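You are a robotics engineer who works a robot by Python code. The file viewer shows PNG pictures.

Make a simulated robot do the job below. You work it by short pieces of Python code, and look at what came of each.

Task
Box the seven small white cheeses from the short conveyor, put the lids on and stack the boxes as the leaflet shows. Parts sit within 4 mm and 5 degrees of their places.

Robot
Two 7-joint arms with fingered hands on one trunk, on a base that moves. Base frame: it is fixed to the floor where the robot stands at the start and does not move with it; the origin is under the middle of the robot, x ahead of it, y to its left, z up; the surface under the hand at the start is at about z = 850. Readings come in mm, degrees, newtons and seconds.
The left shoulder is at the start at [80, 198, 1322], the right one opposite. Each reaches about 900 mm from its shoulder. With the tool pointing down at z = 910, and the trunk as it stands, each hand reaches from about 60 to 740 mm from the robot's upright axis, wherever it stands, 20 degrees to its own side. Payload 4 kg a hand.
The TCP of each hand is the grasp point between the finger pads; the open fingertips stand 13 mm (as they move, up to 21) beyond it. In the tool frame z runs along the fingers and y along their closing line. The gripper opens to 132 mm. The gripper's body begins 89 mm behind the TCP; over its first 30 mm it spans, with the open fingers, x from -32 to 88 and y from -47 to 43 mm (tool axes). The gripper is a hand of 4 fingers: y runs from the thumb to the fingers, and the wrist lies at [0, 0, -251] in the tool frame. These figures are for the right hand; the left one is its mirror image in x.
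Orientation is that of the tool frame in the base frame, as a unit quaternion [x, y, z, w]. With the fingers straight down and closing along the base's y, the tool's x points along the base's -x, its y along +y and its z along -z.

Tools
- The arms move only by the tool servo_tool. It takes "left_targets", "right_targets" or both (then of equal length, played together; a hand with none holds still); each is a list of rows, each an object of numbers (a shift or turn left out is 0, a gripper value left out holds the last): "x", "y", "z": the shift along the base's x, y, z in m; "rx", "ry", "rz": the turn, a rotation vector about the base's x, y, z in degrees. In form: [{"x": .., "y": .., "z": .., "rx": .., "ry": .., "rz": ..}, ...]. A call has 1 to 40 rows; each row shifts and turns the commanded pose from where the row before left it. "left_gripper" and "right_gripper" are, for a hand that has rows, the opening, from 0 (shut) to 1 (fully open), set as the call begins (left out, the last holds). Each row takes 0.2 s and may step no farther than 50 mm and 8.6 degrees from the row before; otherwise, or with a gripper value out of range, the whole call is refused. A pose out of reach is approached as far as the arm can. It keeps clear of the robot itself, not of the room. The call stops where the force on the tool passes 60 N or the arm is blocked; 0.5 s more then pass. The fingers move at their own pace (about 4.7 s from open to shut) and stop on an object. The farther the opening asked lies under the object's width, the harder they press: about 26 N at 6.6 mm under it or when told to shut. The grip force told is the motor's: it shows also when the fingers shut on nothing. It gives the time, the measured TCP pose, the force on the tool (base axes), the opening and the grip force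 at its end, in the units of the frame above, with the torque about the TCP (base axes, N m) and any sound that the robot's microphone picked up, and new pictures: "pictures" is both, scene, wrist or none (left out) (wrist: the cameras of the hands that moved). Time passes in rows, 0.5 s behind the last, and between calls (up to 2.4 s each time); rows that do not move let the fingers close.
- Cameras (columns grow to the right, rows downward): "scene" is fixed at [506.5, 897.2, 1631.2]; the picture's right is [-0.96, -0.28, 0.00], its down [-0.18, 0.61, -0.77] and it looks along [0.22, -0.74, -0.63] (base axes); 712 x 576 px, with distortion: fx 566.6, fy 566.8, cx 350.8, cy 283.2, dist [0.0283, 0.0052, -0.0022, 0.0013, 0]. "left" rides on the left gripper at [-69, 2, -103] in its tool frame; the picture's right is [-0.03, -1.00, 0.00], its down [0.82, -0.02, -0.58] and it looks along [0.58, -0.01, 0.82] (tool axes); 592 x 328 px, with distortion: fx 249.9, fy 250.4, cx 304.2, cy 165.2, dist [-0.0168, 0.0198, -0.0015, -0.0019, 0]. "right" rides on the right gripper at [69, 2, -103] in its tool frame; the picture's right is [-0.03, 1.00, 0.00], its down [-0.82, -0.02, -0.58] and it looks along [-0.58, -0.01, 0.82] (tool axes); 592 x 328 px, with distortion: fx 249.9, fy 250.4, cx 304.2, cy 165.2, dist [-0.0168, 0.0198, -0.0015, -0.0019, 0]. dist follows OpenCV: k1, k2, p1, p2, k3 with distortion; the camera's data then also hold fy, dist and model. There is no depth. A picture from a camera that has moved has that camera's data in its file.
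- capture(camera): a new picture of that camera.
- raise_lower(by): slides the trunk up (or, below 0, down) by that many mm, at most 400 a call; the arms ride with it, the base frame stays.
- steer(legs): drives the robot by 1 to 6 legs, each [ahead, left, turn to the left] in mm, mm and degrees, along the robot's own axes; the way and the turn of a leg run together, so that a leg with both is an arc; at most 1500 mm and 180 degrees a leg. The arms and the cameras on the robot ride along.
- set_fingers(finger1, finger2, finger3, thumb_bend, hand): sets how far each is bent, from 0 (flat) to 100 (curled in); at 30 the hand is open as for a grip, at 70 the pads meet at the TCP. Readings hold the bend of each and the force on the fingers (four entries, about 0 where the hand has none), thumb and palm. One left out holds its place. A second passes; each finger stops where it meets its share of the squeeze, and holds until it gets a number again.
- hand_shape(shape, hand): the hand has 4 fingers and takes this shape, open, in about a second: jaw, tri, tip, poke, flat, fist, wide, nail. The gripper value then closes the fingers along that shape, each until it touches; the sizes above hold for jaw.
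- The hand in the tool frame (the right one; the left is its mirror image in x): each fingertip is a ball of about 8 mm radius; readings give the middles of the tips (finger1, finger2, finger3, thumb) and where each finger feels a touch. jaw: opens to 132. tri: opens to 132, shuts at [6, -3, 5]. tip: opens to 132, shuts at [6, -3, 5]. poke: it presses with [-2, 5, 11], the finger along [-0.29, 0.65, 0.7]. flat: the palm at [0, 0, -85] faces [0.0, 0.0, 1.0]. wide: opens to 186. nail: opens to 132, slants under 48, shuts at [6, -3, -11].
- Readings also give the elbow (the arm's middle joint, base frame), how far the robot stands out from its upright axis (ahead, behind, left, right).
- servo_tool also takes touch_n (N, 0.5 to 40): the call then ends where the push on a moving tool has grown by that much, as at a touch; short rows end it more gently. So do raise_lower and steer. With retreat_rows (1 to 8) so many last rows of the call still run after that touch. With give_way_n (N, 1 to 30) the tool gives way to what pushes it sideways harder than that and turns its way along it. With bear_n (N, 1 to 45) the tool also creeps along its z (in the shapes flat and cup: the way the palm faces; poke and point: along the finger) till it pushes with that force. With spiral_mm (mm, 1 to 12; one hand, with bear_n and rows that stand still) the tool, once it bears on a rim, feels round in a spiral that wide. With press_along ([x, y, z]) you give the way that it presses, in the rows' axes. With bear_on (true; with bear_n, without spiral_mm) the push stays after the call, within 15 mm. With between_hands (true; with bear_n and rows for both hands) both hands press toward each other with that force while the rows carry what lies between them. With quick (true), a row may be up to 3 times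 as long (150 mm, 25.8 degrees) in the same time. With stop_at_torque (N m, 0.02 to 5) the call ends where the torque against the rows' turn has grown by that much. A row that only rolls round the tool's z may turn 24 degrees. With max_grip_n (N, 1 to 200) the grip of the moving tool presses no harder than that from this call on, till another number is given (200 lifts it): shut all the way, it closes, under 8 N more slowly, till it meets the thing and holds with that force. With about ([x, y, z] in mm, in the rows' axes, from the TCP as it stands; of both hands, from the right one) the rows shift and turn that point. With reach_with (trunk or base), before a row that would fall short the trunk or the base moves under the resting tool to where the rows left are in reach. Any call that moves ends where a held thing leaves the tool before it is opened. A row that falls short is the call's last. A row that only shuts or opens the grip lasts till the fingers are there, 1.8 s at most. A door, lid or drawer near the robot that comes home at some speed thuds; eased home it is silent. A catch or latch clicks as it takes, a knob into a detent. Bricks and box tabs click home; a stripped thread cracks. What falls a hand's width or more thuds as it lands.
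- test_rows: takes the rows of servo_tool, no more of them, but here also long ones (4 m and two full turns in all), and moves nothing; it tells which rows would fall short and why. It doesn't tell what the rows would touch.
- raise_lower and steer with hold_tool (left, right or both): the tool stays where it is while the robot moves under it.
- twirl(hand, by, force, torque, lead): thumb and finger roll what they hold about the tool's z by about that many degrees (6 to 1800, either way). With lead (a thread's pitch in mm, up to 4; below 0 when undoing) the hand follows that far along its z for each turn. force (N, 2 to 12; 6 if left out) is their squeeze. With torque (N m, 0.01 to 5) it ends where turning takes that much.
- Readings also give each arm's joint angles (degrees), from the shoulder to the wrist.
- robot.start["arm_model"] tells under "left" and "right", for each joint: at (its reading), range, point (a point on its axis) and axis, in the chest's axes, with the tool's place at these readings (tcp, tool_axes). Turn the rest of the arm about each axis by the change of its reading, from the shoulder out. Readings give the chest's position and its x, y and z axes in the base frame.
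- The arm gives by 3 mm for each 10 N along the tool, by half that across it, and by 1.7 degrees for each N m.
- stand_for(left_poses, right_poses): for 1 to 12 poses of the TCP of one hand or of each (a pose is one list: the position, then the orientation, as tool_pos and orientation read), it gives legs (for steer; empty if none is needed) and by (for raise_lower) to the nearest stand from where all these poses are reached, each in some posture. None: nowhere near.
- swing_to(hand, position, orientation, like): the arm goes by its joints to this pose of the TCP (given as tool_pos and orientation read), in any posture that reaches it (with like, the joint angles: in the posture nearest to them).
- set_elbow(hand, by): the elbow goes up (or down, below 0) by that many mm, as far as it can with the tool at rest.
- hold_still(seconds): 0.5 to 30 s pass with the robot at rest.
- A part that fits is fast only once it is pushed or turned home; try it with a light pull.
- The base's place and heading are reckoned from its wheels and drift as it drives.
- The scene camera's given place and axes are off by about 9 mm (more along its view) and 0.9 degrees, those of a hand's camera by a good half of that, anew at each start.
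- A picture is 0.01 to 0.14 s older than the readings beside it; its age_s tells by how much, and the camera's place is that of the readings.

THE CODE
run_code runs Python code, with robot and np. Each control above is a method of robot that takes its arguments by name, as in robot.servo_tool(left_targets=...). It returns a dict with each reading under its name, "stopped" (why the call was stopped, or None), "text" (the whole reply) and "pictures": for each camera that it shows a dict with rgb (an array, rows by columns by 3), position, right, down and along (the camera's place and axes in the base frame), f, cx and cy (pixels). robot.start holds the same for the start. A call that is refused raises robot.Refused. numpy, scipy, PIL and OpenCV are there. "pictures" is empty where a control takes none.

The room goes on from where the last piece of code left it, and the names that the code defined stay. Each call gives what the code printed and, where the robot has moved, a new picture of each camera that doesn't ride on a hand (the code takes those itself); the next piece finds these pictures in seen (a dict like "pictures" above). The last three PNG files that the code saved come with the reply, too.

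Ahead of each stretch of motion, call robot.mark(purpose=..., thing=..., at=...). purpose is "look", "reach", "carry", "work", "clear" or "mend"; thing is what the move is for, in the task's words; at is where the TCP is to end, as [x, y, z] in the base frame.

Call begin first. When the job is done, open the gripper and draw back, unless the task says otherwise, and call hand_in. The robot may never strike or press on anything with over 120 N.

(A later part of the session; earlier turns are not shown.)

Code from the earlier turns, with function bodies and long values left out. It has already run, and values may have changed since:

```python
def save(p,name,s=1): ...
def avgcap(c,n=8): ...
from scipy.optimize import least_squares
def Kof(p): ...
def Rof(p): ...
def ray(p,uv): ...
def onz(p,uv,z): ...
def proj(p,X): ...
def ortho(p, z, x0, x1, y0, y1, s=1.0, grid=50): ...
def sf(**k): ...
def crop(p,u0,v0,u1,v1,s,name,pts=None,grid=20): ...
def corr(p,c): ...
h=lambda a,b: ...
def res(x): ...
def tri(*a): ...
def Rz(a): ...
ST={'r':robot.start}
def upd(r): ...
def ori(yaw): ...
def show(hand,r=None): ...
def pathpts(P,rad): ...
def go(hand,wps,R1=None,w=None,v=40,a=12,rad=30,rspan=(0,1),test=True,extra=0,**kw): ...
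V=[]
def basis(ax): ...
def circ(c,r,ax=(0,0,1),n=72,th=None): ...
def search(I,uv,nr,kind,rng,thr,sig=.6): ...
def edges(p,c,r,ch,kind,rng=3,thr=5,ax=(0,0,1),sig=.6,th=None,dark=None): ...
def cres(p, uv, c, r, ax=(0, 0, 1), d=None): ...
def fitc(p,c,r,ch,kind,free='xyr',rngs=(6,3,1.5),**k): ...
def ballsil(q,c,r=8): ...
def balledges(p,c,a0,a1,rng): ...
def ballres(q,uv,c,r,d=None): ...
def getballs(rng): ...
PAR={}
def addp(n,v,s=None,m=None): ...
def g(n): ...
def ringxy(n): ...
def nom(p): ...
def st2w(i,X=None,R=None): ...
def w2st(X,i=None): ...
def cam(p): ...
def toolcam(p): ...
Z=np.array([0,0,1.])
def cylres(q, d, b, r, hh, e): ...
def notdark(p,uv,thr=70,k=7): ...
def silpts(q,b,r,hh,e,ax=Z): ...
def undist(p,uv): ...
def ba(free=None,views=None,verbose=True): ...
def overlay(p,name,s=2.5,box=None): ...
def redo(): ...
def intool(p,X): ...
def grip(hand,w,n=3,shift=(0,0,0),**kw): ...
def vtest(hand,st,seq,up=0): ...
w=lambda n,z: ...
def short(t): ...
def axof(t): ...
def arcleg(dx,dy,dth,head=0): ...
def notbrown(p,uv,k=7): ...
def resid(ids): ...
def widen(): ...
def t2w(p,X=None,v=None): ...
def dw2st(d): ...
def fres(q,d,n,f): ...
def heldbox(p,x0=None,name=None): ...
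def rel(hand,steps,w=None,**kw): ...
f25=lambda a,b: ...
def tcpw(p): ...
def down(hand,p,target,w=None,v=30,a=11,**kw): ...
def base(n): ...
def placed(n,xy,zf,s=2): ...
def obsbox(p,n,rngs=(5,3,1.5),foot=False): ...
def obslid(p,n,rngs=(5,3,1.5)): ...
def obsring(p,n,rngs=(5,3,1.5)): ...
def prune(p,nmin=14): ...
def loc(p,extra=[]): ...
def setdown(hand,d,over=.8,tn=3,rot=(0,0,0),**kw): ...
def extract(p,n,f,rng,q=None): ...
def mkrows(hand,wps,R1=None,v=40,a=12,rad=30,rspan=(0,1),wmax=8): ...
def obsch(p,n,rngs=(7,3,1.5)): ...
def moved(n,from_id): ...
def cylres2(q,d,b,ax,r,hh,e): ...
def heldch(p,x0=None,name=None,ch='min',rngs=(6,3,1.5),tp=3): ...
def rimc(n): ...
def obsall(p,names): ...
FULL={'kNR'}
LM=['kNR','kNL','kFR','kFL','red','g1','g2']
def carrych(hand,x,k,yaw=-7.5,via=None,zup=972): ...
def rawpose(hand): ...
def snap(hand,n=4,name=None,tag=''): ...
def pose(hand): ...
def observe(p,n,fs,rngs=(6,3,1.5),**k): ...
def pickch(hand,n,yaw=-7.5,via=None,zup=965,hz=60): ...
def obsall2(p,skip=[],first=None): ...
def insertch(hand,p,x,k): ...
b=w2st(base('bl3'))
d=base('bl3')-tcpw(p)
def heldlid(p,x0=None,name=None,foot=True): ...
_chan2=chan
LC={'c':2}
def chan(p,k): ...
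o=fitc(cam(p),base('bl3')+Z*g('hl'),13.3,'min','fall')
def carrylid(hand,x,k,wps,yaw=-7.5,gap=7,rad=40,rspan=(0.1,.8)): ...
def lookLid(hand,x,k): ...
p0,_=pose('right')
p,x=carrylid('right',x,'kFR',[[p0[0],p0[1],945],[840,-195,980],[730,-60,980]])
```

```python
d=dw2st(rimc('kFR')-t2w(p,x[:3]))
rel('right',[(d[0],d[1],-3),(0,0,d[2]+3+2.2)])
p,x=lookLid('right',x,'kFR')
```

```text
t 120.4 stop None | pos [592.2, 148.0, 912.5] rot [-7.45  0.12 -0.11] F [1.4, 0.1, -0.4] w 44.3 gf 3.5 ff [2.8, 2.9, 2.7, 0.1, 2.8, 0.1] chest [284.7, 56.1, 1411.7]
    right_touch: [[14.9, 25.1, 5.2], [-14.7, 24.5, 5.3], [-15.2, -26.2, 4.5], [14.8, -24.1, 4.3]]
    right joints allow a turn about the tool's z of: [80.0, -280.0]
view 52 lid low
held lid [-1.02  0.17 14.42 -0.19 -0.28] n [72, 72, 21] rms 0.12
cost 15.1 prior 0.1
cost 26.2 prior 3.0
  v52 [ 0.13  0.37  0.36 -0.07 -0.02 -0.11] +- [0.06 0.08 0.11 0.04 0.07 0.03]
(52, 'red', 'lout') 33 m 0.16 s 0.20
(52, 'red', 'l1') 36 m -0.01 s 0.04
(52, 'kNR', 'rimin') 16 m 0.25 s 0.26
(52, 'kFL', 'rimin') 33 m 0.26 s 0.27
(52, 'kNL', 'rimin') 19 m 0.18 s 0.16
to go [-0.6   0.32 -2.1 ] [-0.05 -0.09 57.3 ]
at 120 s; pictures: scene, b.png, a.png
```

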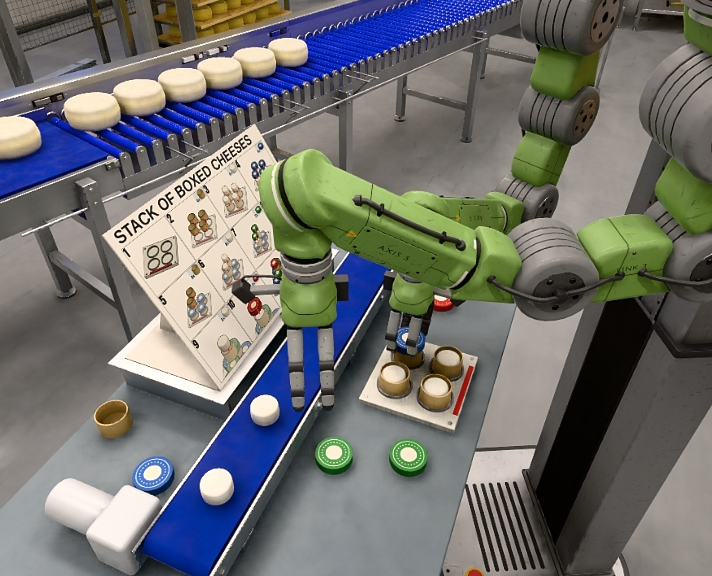

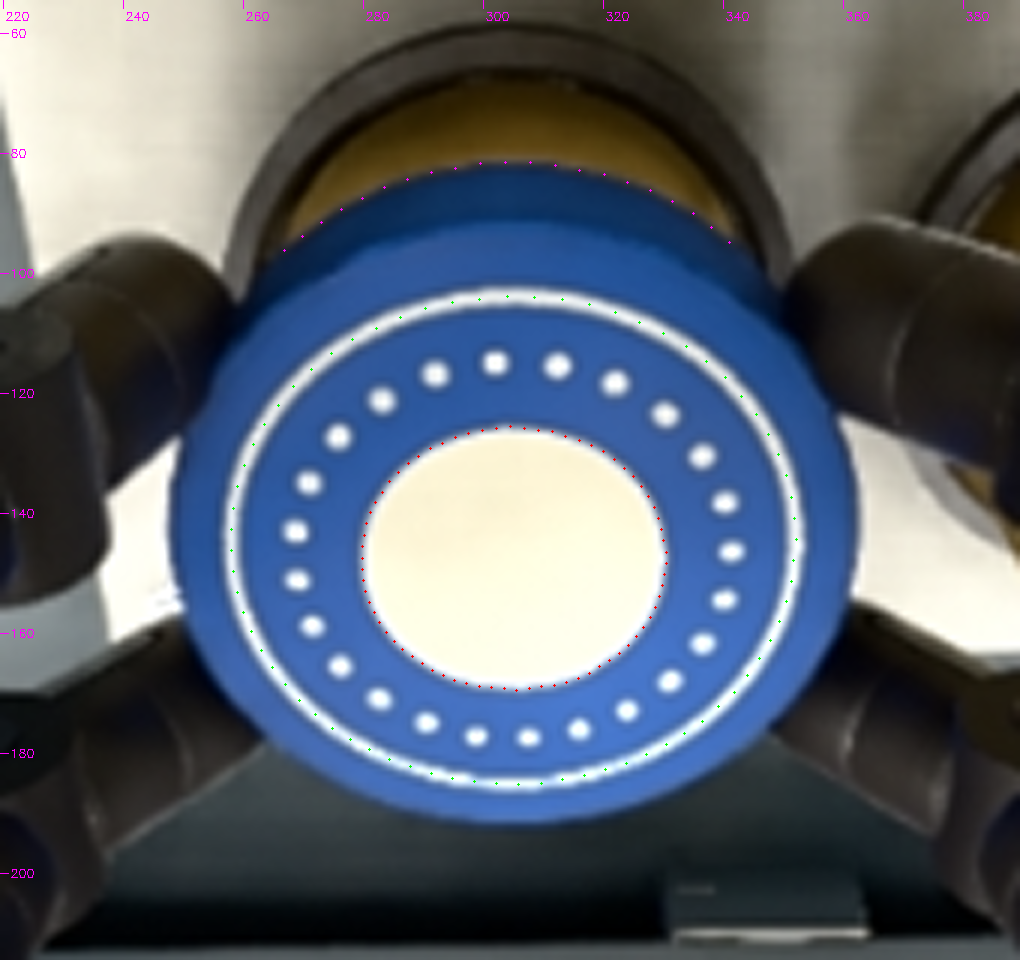

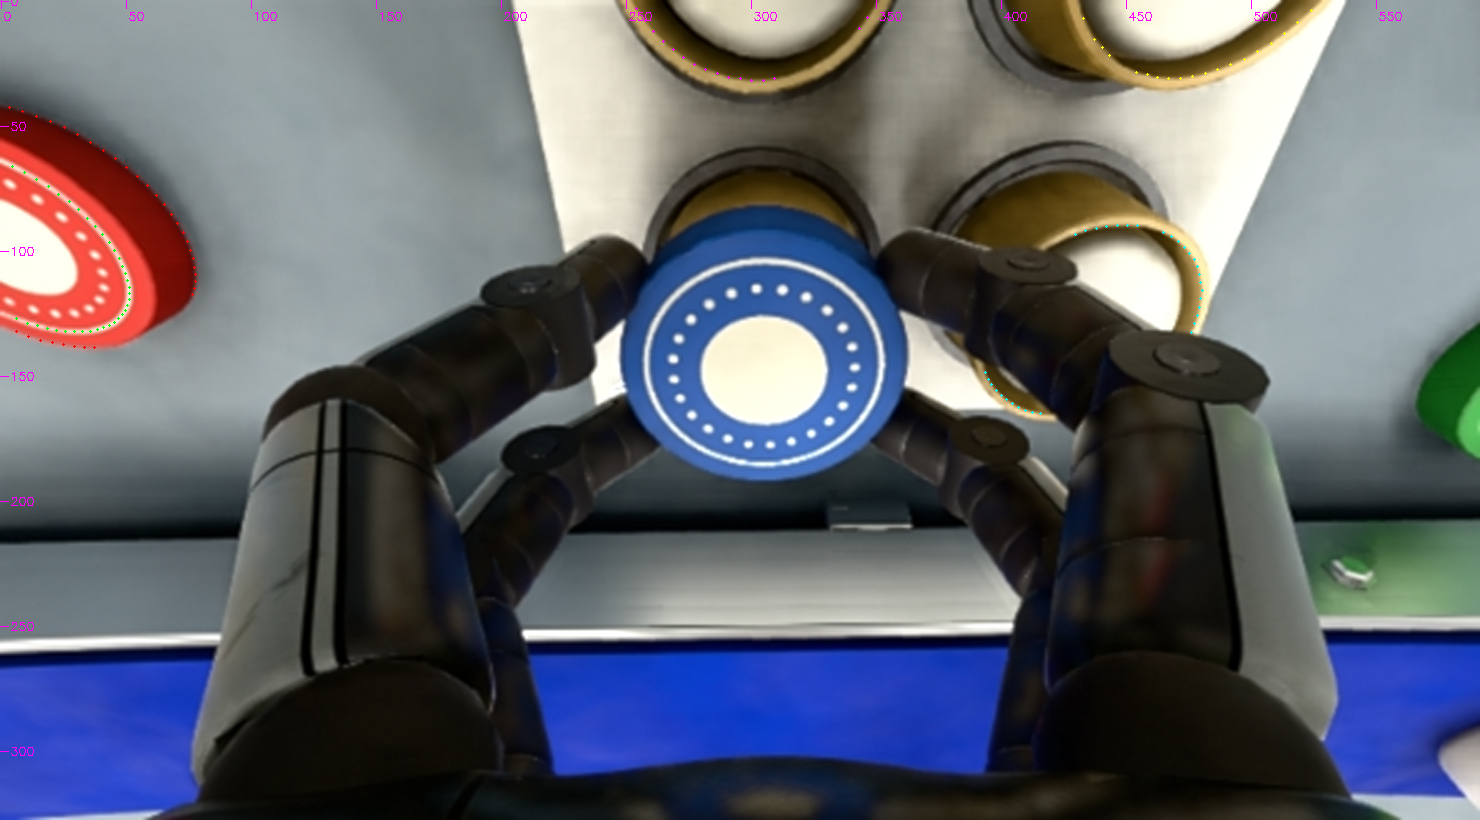

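```python
rel('right',[(-.3,.1,-2),(0,0,-3),(0,0,-3),(0,0,-3),(0,0,-2.5),(0,0,-2),(0,0,-1.5)],touch_n=5)
p,x=lookLid('right',x,'kFR')
```

```text
t 122.5 stop stopped in row 7 (right hand): the force on the tool changed by as much as was asked; the commanded pose now lies on the row's line, as far along as the tool got | pos [591.8, 147.6, 898.3] rot [-7.45  0.11  0.01] F [1.5, 1.1, 1.8] w 44.4 gf 3.6 ff [3.3, 3.2, 3.2, 0.0, 2.9, 0.1] chest [284.8, 56.2, 1411.7]
    right_touch: [[14.9, 25.2, 5.8], [-14.6, 24.7, 5.3], [-15.0, -25.9, 5.0], [15.7, -23.7, 5.0]]
    right joints allow a turn about the tool's z of: [70.0, -280.0]
    stopped in row 7 (right hand): the force on the tool changed by as much as was asked; the commanded pose now lies on the row's line, as far along as the tool got
view 53 lid low
held lid [-0.94  0.15 13.98  0.02  0.23] n [72, 72, 21] rms 0.12
cost 14.5 prior 0.5
cost 26.4 prior 2.0
  v53 [ 0.63  0.66 -0.02 -0.02 -0.02 -0.08] +- [0.06 0.08 0.11 0.04 0.07 0.03]
(53, 'red', 'lout') 24 m 0.20 s 0.16
(53, 'red', 'l1') 25 m -0.03 s 0.03
(53, 'kNR', 'rimin') 15 m 0.22 s 0.21
(53, 'kFL', 'rimin') 21 m 0.40 s 0.37
(53, 'kNL', 'rimin') 18 m 0.27 s 0.21
to go [-0.72 -0.31 11.51] [ 0.43  0.08 57.3 ]
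at 122 s; pictures: scene, b.png, a.png
```

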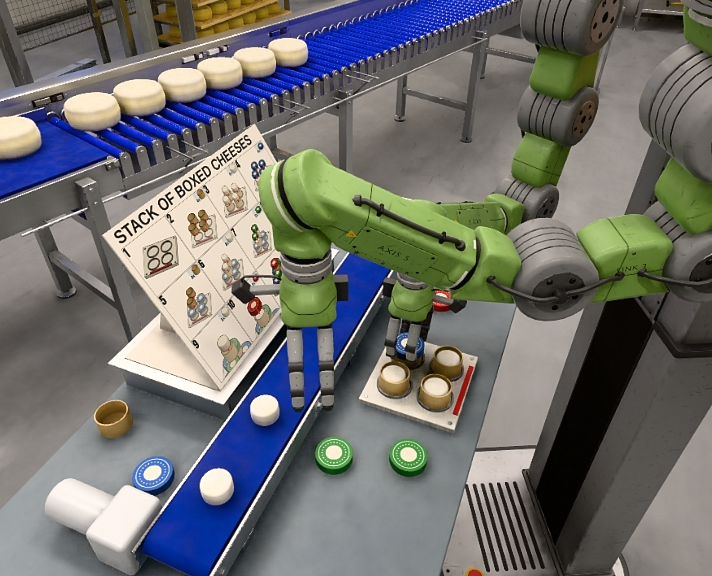

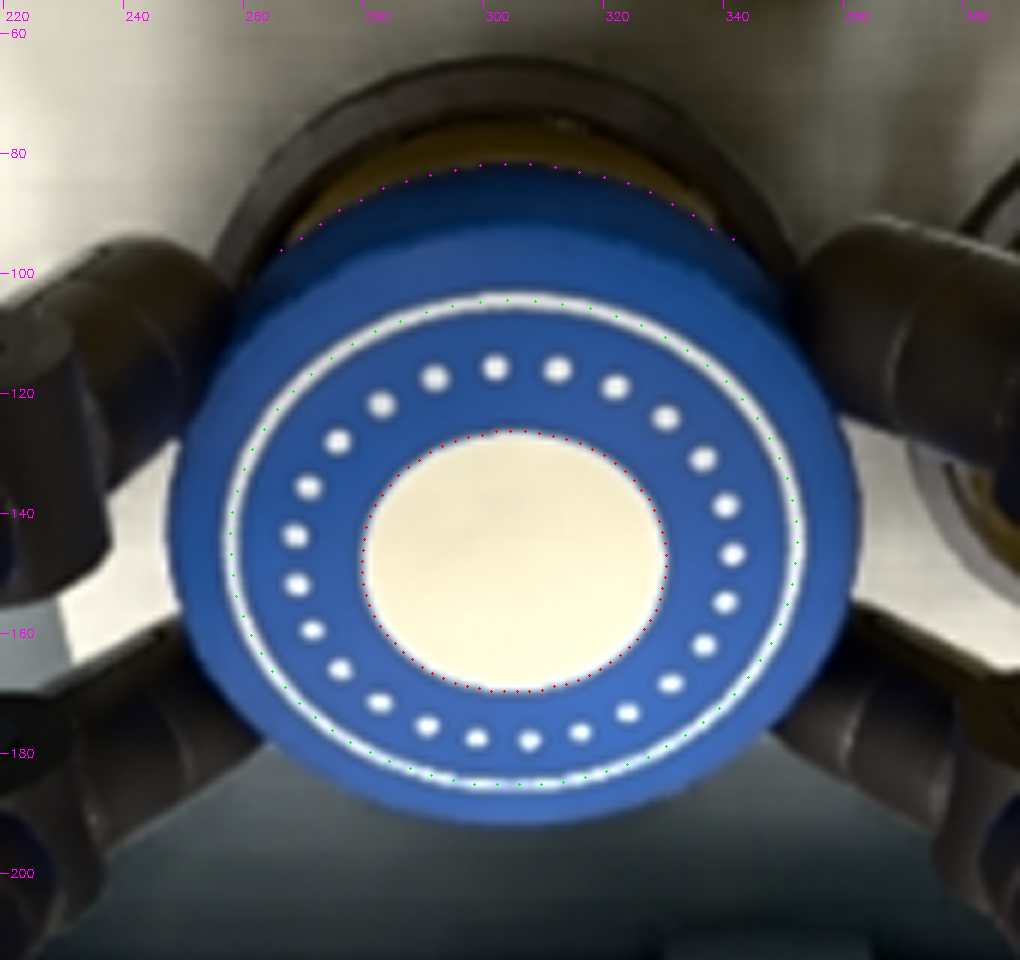

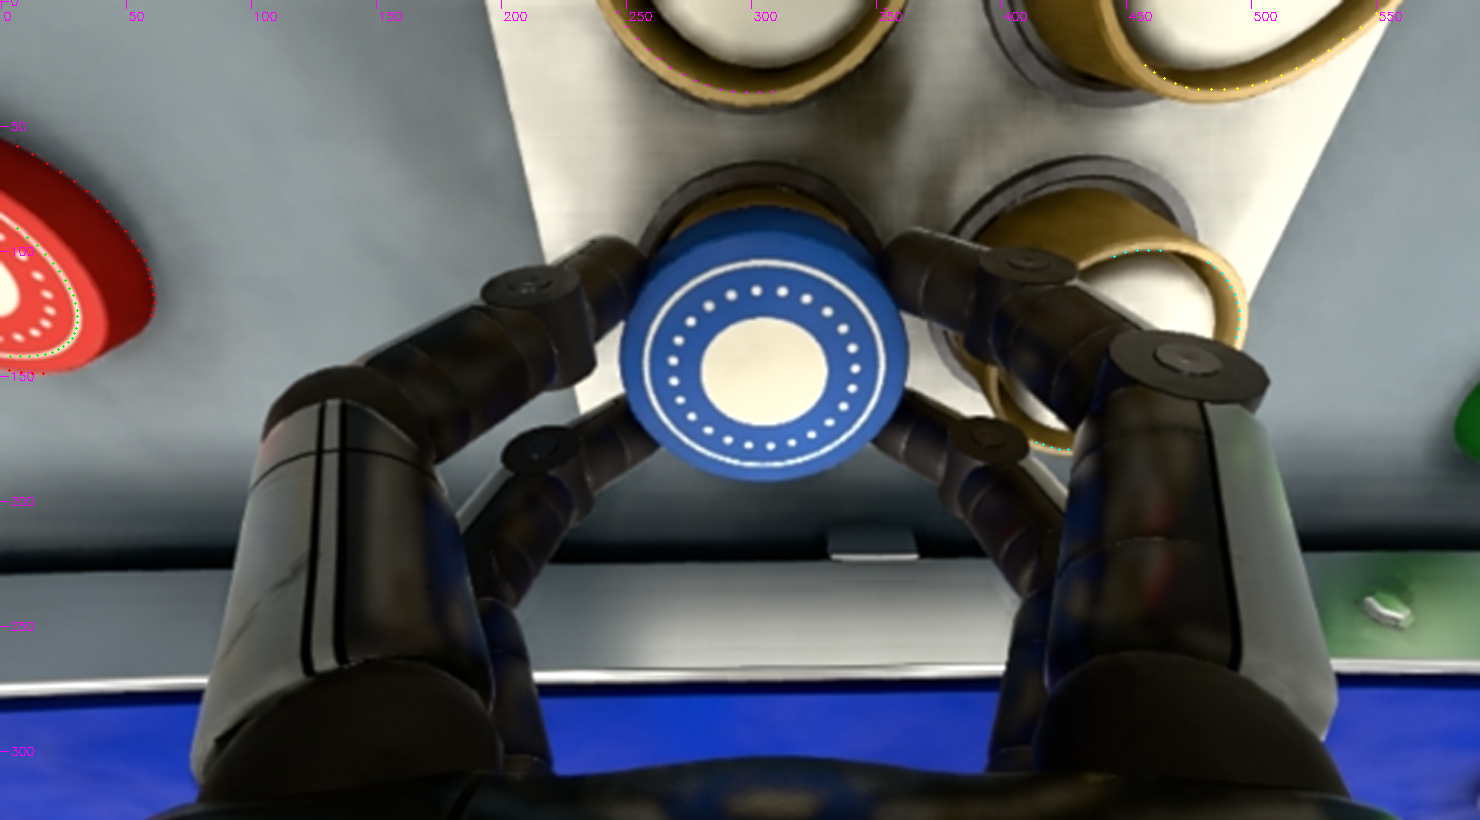

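```python
robot.mark(purpose='work',thing='blue lid',at=list(pose('right')[0].round()))
r=rel('right',[(0,0,0)]*4,bear_n=14,max_grip_n=6)
p,x=lookLid('right',x,'kFR')
```

```text
t 123.5 stop None | pos [591.5, 148.4, 896.0] rot [-7.45 -0.01  0.23] F [-1.8, -1.3, 13.7] w 45.0 gf 5.6 ff [5.6, 5.2, 6.1, 0.0, 6.9, 0.1] chest [281.8, 54.9, 1411.5]
    left_mean force: [0.16, -0.4, -0.21]
    right_mean force: [-0.19, -1.02, 10.03]
    right_touch: [[15.0, 23.5, 4.0], [-14.7, 25.0, 4.8], [-14.9, -25.5, 5.0], [15.5, -23.8, 5.3]]
    right joints allow a turn about the tool's z of: [70.0, -280.0]
view 54 lid low
held lid [-0.8  -0.24 12.17  0.12  0.32] n [72, 72, 21] rms 0.12
cost 14.5 prior 0.6
cost 25.0 prior 1.7
  v54 [ 0.42  0.27  0.19 -0.09 -0.03  0.04] +- [0.05 0.07 0.1  0.04 0.07 0.03]
(54, 'red', 'lout') 22 m 0.22 s 0.17
(54, 'red', 'l1') 23 m -0.04 s 0.04
(54, 'kNR', 'rimin') 17 m 0.20 s 0.23
(54, 'kFL', 'rimin') 22 m 0.35 s 0.31
(54, 'kNL', 'rimin') 23 m 0.23 s 0.17
to go [-0.74  0.02 11.54] [ 0.43 -0.06 57.3 ]
at 124 s; pictures: scene, b.png, a.png
```

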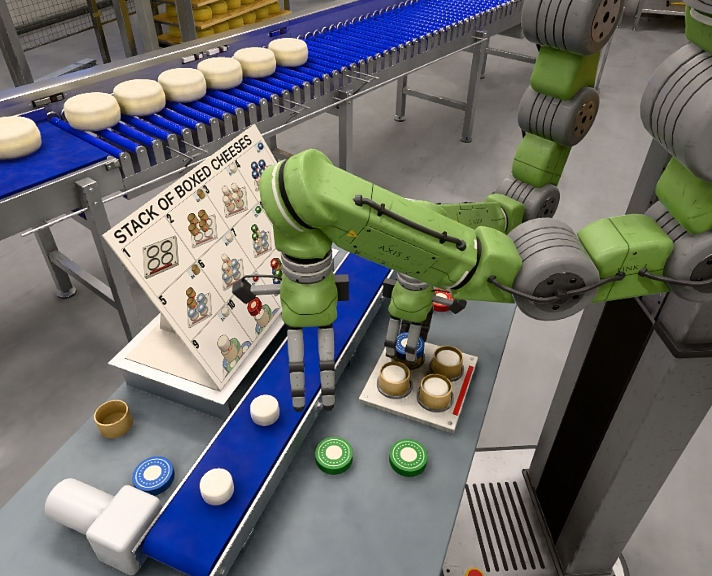

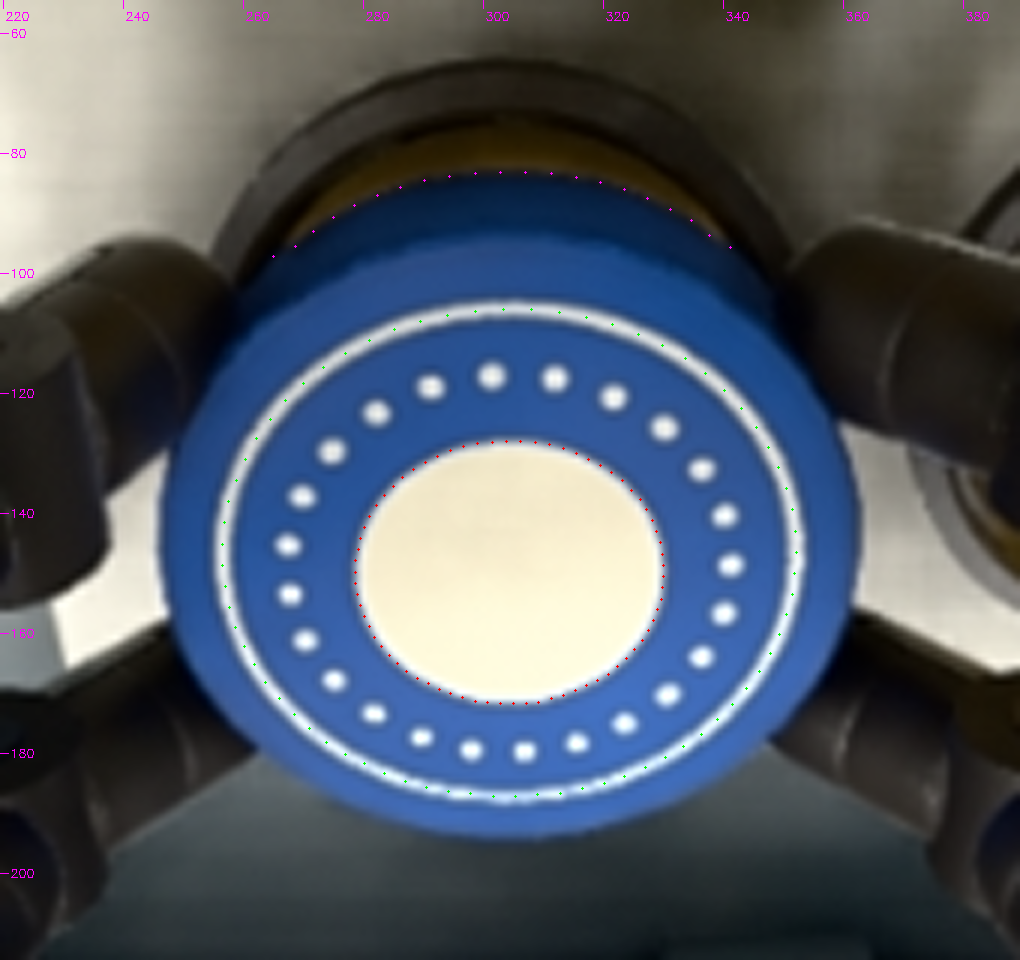

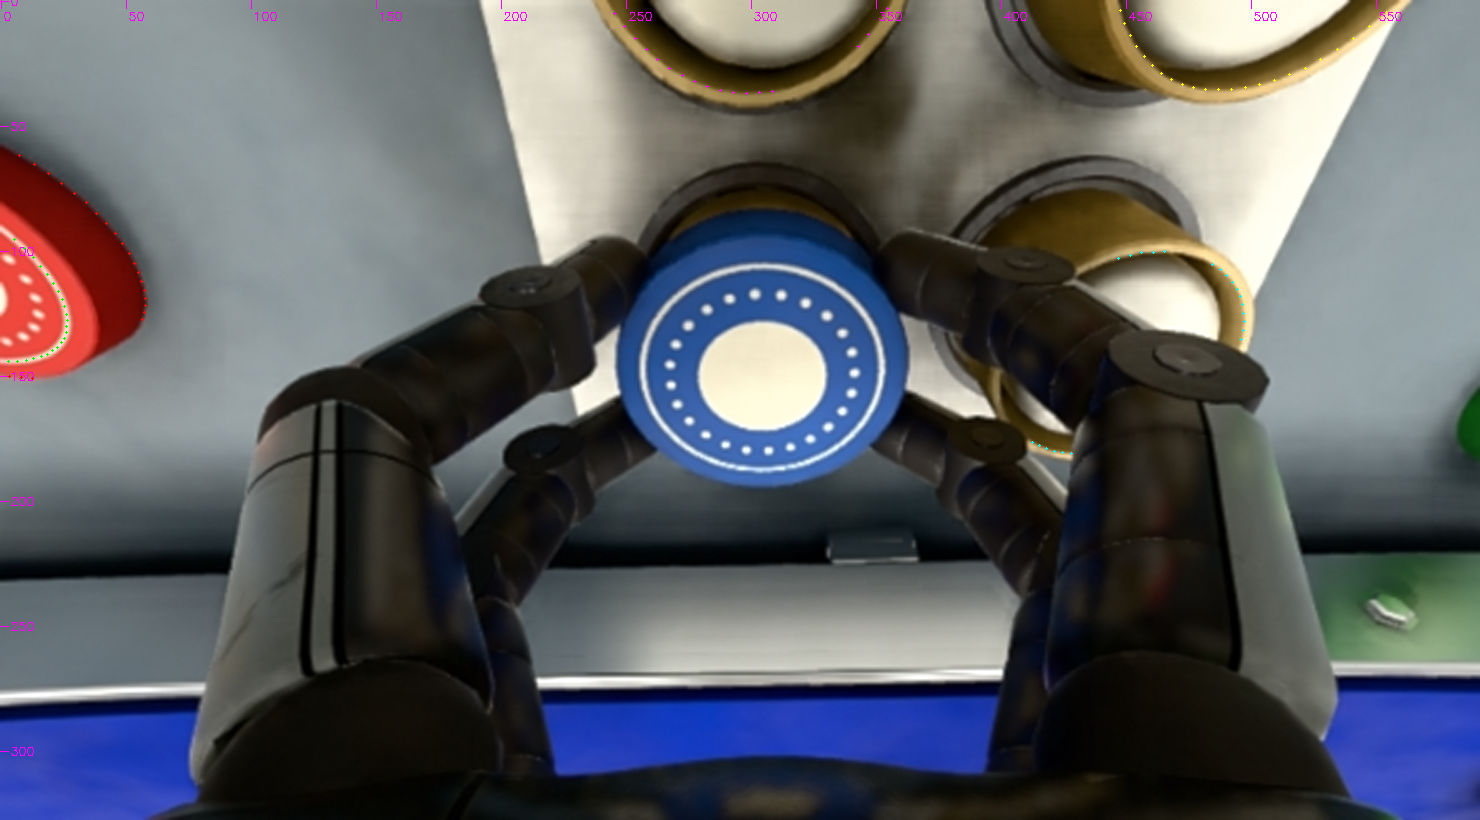

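```python
Sa=avgcap('scene',2)
r=rel('right',[(0,0,2),(0,0,2),(0,0,0),(0,0,0),(0,0,0)])
p,x=lookLid('right',x,'kFR')
Sb=avgcap('scene',2)
save(np.hstack([crop(S,385,315,435,375,12,None) for S in(Sa,Sb)]),'c.png')
```

```text
0.7954209256658343
t 124.6 stop None | pos [591.6, 147.8, 895.5] rot [-7.45 -0.01  0.23] F [-0.9, -0.3, 4.6] w 44.9 gf 5.3 ff [5.5, 5.3, 5.4, 0.1, 5.4, 0.1] chest [283.3, 54.3, 1411.5]
    left_mean force: [-0.1, -0.2, -0.13]
    right_mean force: [-0.2, -0.15, 4.21]
    right_touch: [[15.6, 24.8, 5.1], [-14.8, 24.9, 4.2], [-15.0, -25.8, 5.4], [16.0, -23.6, 4.5]]
    right joints allow a turn about the tool's z of: [70.0, -280.0]
view 55 lid low
held lid [-0.79 -0.09 12.77  0.25  0.24] n [72, 72, 21] rms 0.11
cost 14.7 prior 0.7
cost 22.8 prior 0.9
  v55 [ 0.58 -0.07  0.62 -0.01 -0.01 -0.03] +- [0.05 0.08 0.11 0.04 0.07 0.03]
(55, 'red', 'lout') 23 m 0.24 s 0.12
(55, 'red', 'l1') 24 m -0.03 s 0.03
(55, 'kNR', 'rimin') 16 m 0.15 s 0.20
(55, 'kFL', 'rimin') 23 m 0.34 s 0.28
(55, 'kNL', 'rimin') 18 m 0.23 s 0.23
to go [-0.77  0.01 11.59] [ 0.33  0.11 57.3 ]
0.7935068143986683
at 125 s; pictures: scene, b.png, a.png, c.png
```

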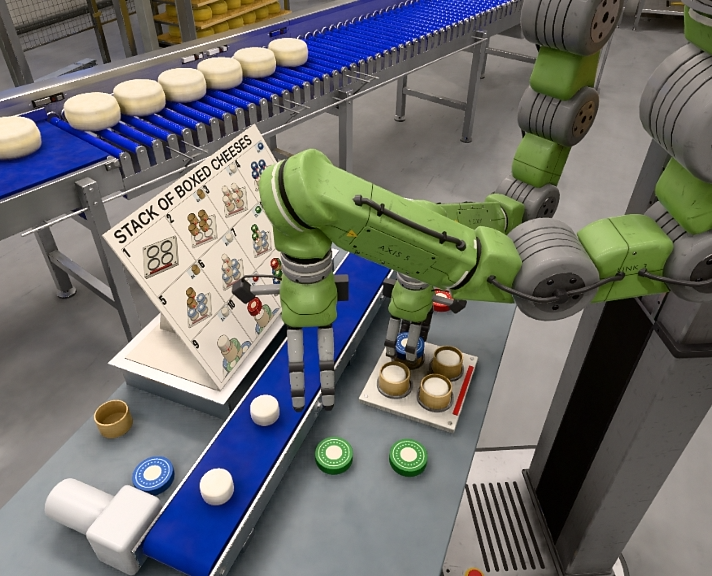

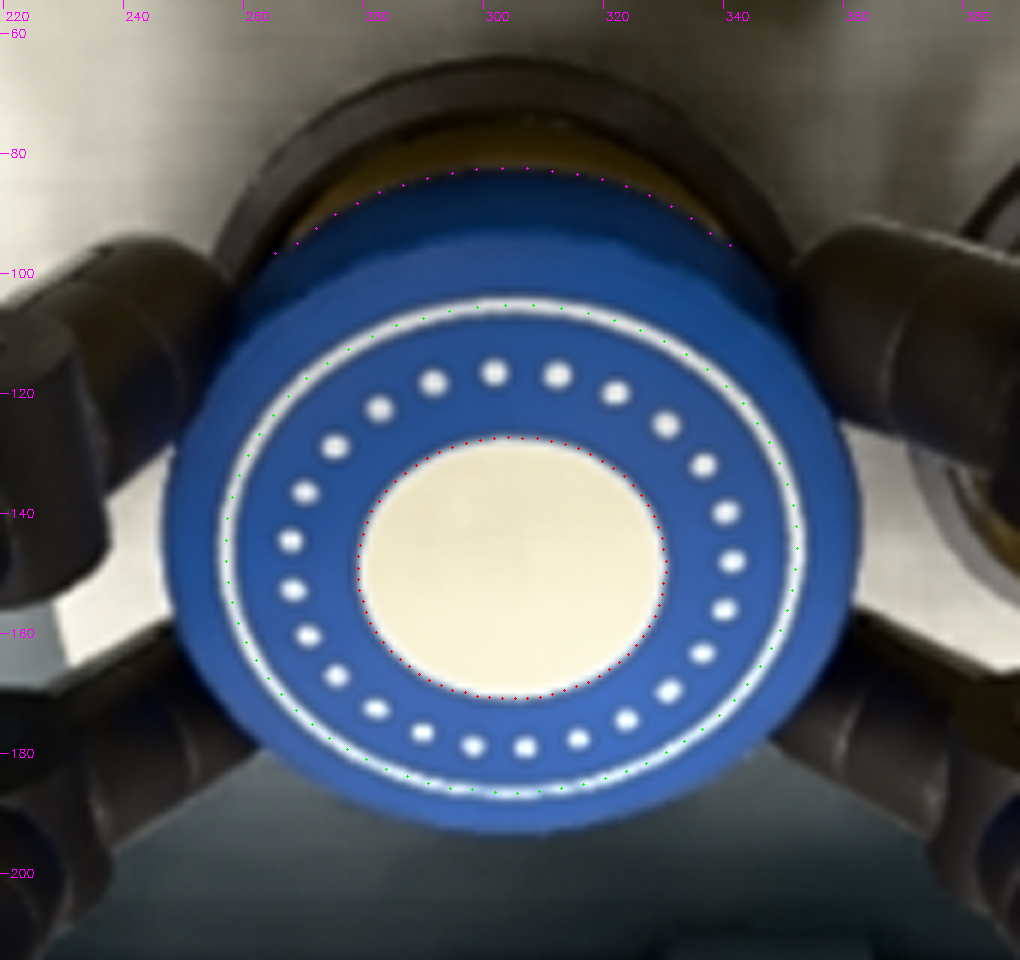

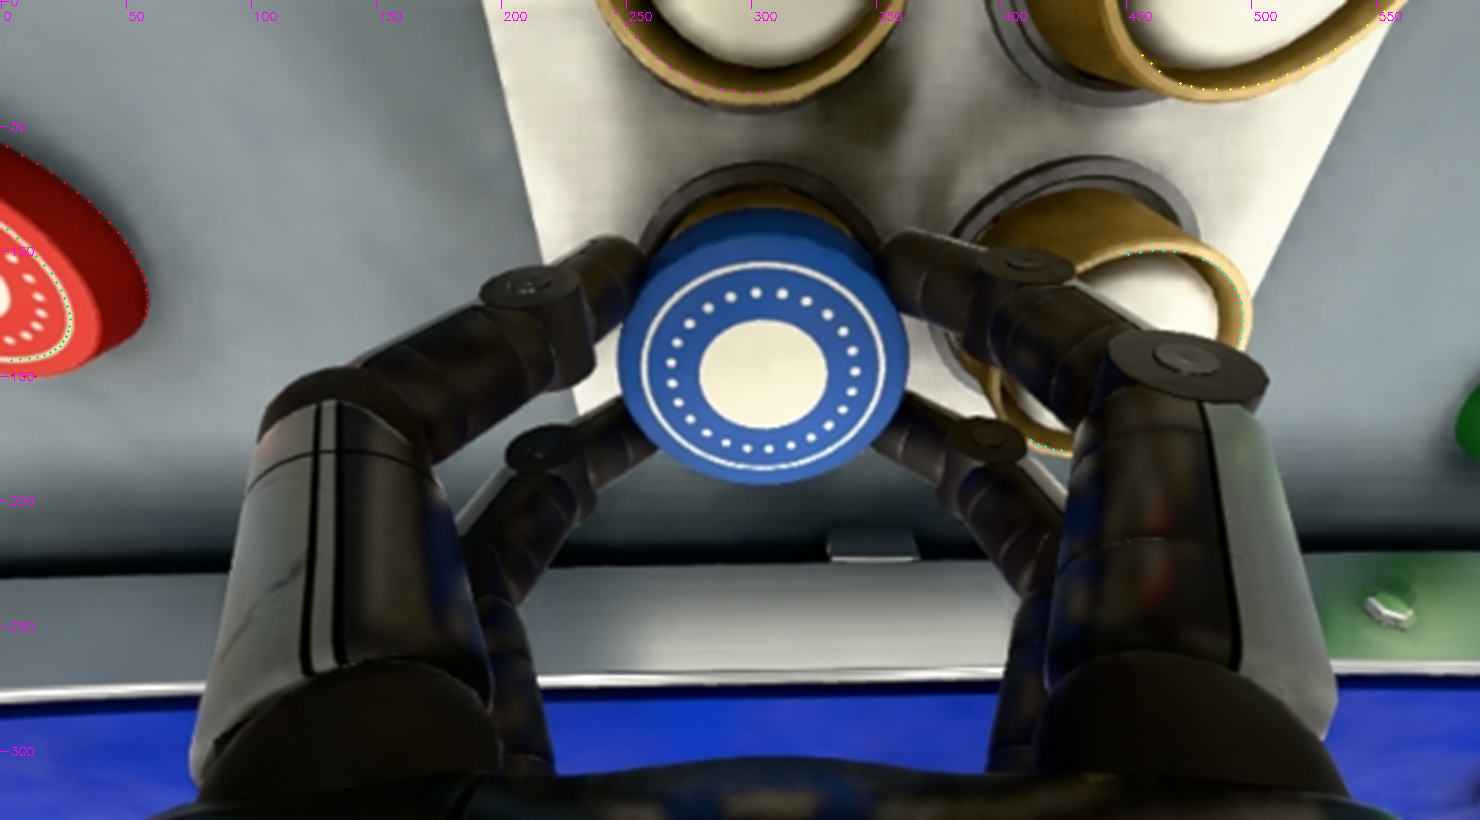

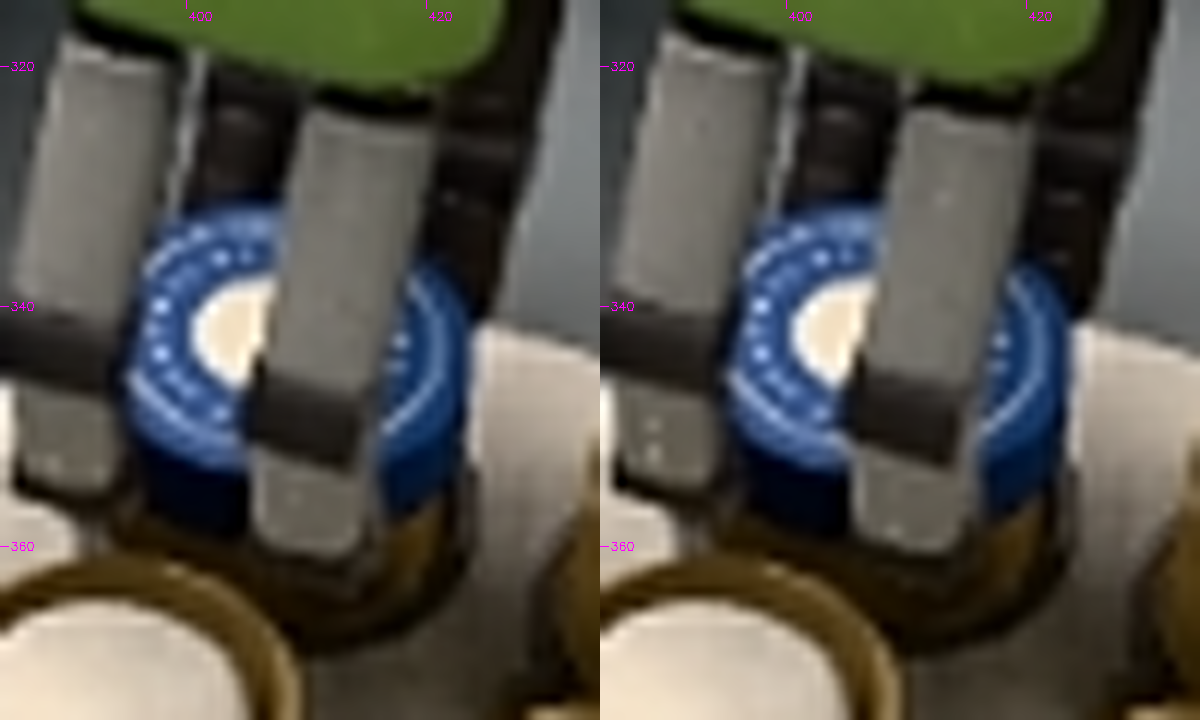

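```python
r=rel('right',[(0,0,3),(0,0,3),(0,0,0),(0,0,0)])
p,x=lookLid('right',x,'kFR')
Sc_=avgcap('scene',2)
save(np.hstack([crop(S,385,315,435,375,12,None) for S in(Sb,Sc_)]),'c.png')
def gam(p): return (255*(p['rgb']/255.)**.55).astype(np.uint8)
save(np.vstack([crop(gam(v),250,55,360,100,10,None) for v in(V[55],p)]),'a.png')
```

```text
t 125.5 stop None | pos [590.3, 147.0, 900.2] rot [-7.45 -0.01  0.11] F [-1.1, 0.0, 0.1] w 44.7 gf 6.0 ff [5.2, 5.0, 5.2, 0.0, 5.3, 0.0] chest [283.6, 54.3, 1411.5]
    left_mean force: [0.53, -0.08, -0.2]
    right_mean force: [0.36, -0.29, 0.32]
    right_touch: [[15.3, 25.6, 4.9], [-15.4, 25.3, 4.7], [-14.4, -25.7, 5.9], [15.9, -23.9, 3.5]]
    right joints allow a turn about the tool's z of: [70.0, -280.0]
view 56 lid low
held lid [-0.77  0.   13.27  0.14  0.62] n [72, 72, 21] rms 0.12
  no 56 g2 lout 10
cost 17.1 prior 2.4
cost 29.0 prior 5.2
  v56 [ 1.83 -0.37  0.15 -0.03 -0.03 -0.1 ] +- [0.05 0.07 0.1  0.04 0.07 0.02]
(56, 'red', 'lout') 26 m 0.20 s 0.18
(56, 'red', 'l1') 28 m -0.03 s 0.02
(56, 'kNR', 'rimin') 19 m 0.22 s 0.26
(56, 'kFL', 'rimin') 27 m 0.31 s 0.32
(56, 'kNL', 'rimin') 23 m 0.19 s 0.15
to go [-0.28  0.57  7.43] [ 0.81 -0.05 57.29]
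0.7942293812421972
at 126 s; pictures: scene, b.png, c.png, a.png
```

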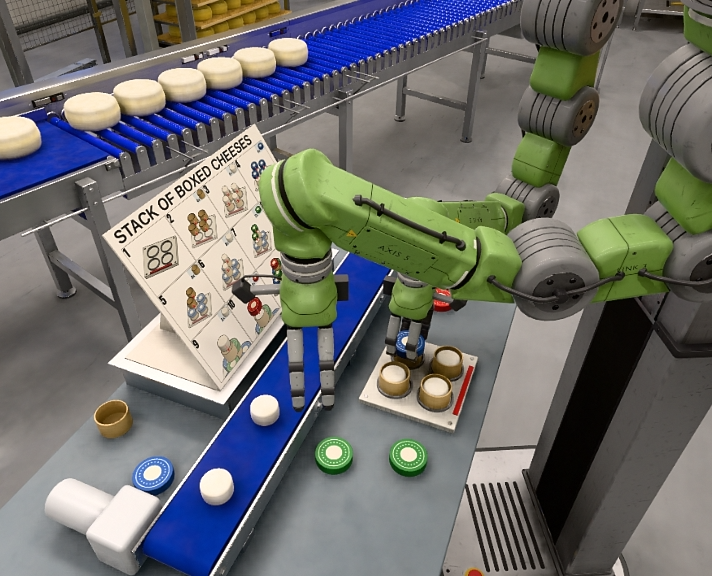

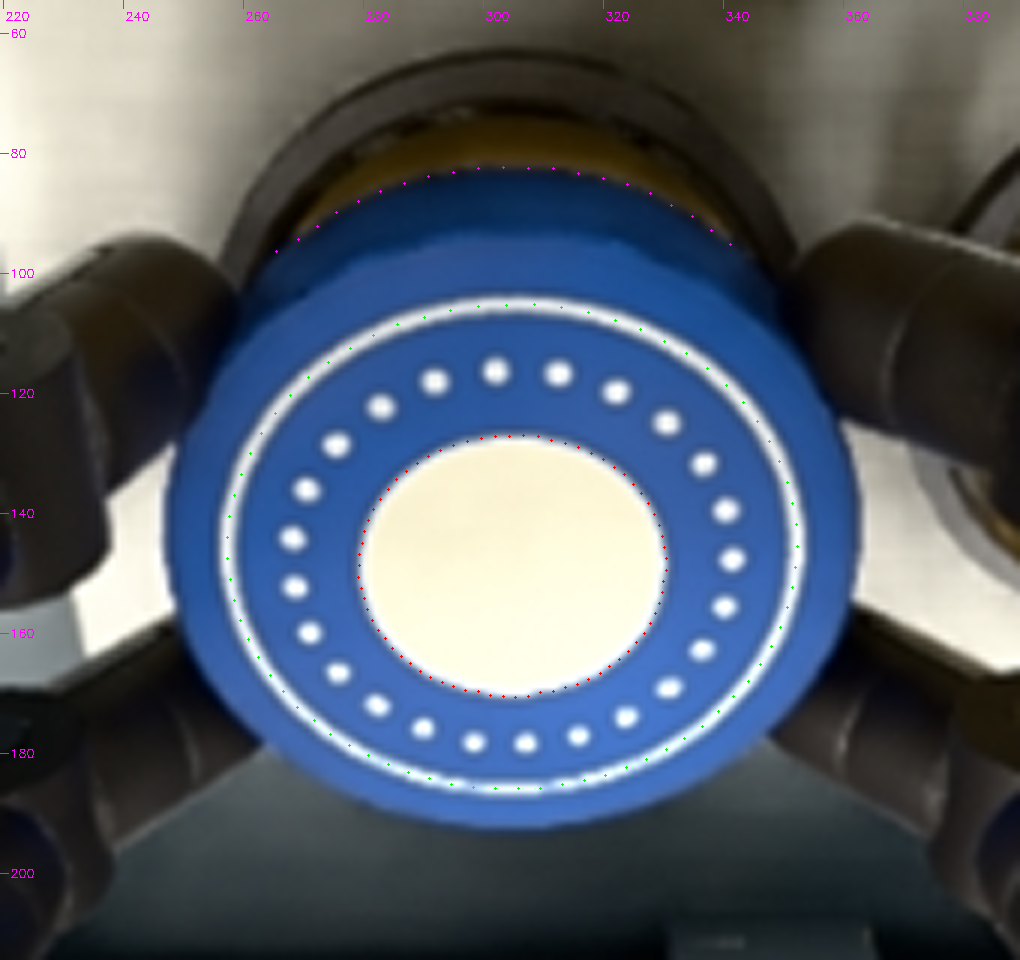

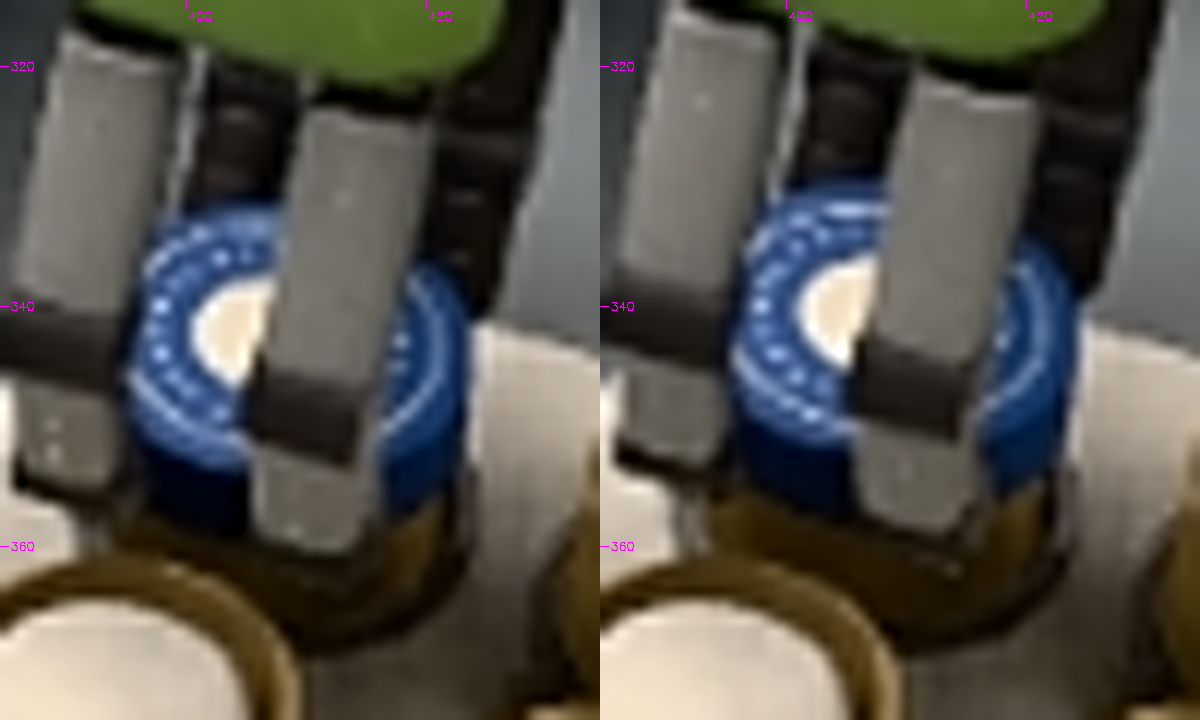

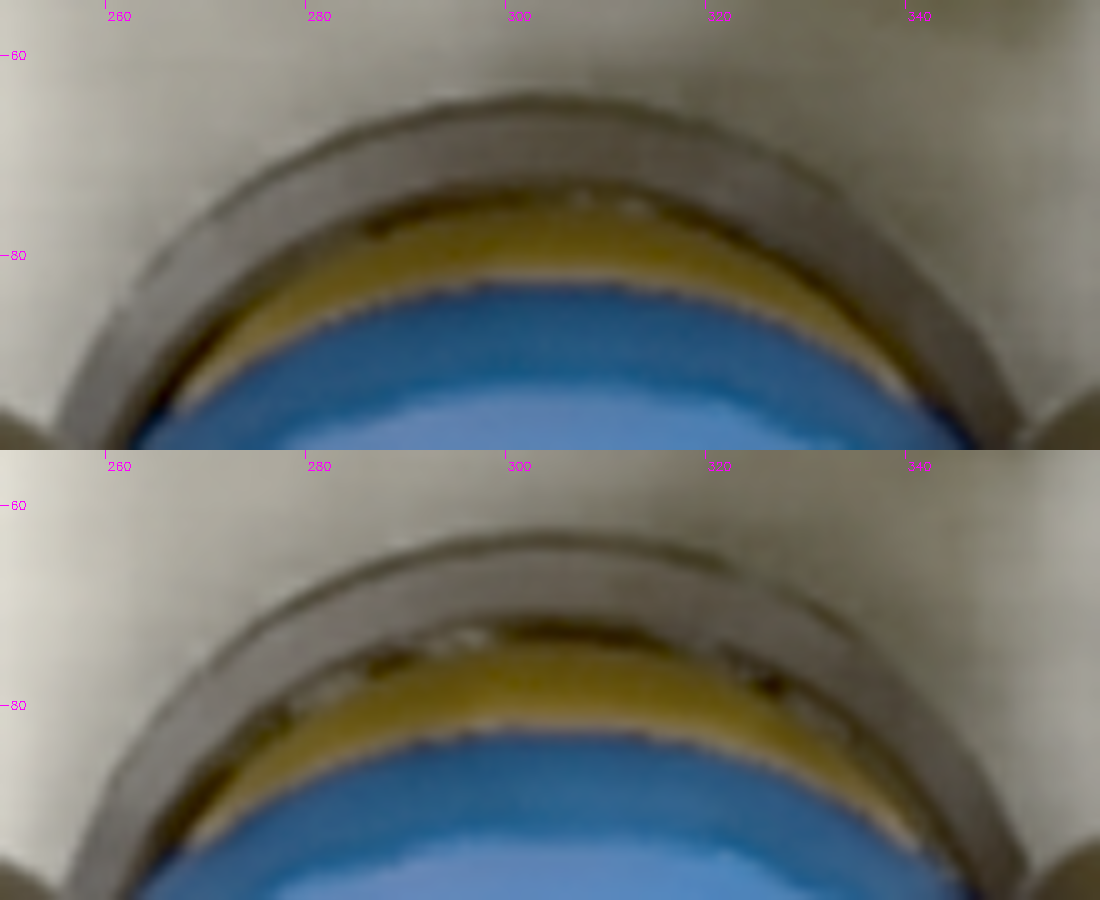

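```python
for v in(V[52],V[53],V[55],V[56]):
    q=cam(v); I=chan(v,'yel'); b=base('kFR'); az=172.5
    uv=edges(q,b,g('rbo'),'sat','fall',4,4,th=az+np.arange(-45,46,3.),sig=1.)
    d=ray(q,uv); s=least_squares(lambda y:cres(q,None,b+[y[0],y[1],0],g('rbo'),Z,d),[0,0],loss='soft_l1',f_scale=.4)
    print(v['id'],len(uv),s.x,np.std(s.fun).round(2))
    print(v['rgb'][68:86,295:312].mean(1).round().astype(int).T)
for S in(Sb,Sc_): print(S['rgb'][356:374,408:413].mean(1).round().astype(int).T)
save(np.hstack([crop(gam(S),390,345,432,375,18,None) for S in(Sb,Sc_)]),'c.png')
# the leaflet's picture of the finished stack
im=crop(V[27],215,225,340,310,11,None,grid=0); save(im[::-1,::-1].copy(),'a.png')
```

```text
52 31 [-1.37 -0.84] 0.7
[[30 38 43 46 50 56 62 69 75 81 85 90 97 96 57 26 17 15]
 [22 26 30 32 35 40 45 50 55 59 63 67 75 80 57 44 46 49]
 [ 5  5  3  2  2  3  5  8 11 13 15 18 31 55 61 72 87 93]]
53 28 [-1.49 -0.79] 1.62
[[39 38 38 37 30 23 19 24 32 37 40 44 49 51 31 13  7  5]
 [34 33 32 31 24 17 12 16 23 26 28 30 36 41 28 21 23 26]
 [25 24 23 22 13  6  1  2  3  2  1  1  7 20 25 36 48 55]]
55 27 [-1.5  -0.78] 1.08
[[35 35 34 34 30 23 21 23 29 33 37 41 46 52 52 26  9  5]
 [30 30 29 29 24 17 14 15 20 23 26 28 32 39 43 26 21 24]
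 [21 21 20 20 15  6  3  2  2  2  1  1  3 11 28 31 41 51]]
56 30 [-0.48 -0.72] 1.03
[[47 46 43 30 21 22 30 37 40 43 48 54 61 66 59 29 12  8]
 [41 40 37 24 16 16 21 27 28 30 33 38 44 50 49 32 28 32]
 [32 32 28 14  5  7  6  5  3  1  1  3  7 18 35 41 53 64]]
[[98 97 97 99 74 24 29 33 26 25 25 21 32 52 80 87 87 88]
 [93 92 92 95 69 19 22 24 17 15 15 12 23 41 67 73 73 73]
 [83 81 81 84 58  8 10 10  1  0  1  1  8 22 45 48 47 47]]
[[98 98 77 32 32 39 35 34 33 33 30 22 37 62 97 99 97 96]
 [94 93 71 25 23 29 23 21 21 20 19 12 28 51 84 84 83 82]
 [83 83 61 15 10 12  4  1  0  1  2  0 11 31 62 59 57 56]]
at 126 s; pictures: c.png, a.png
```

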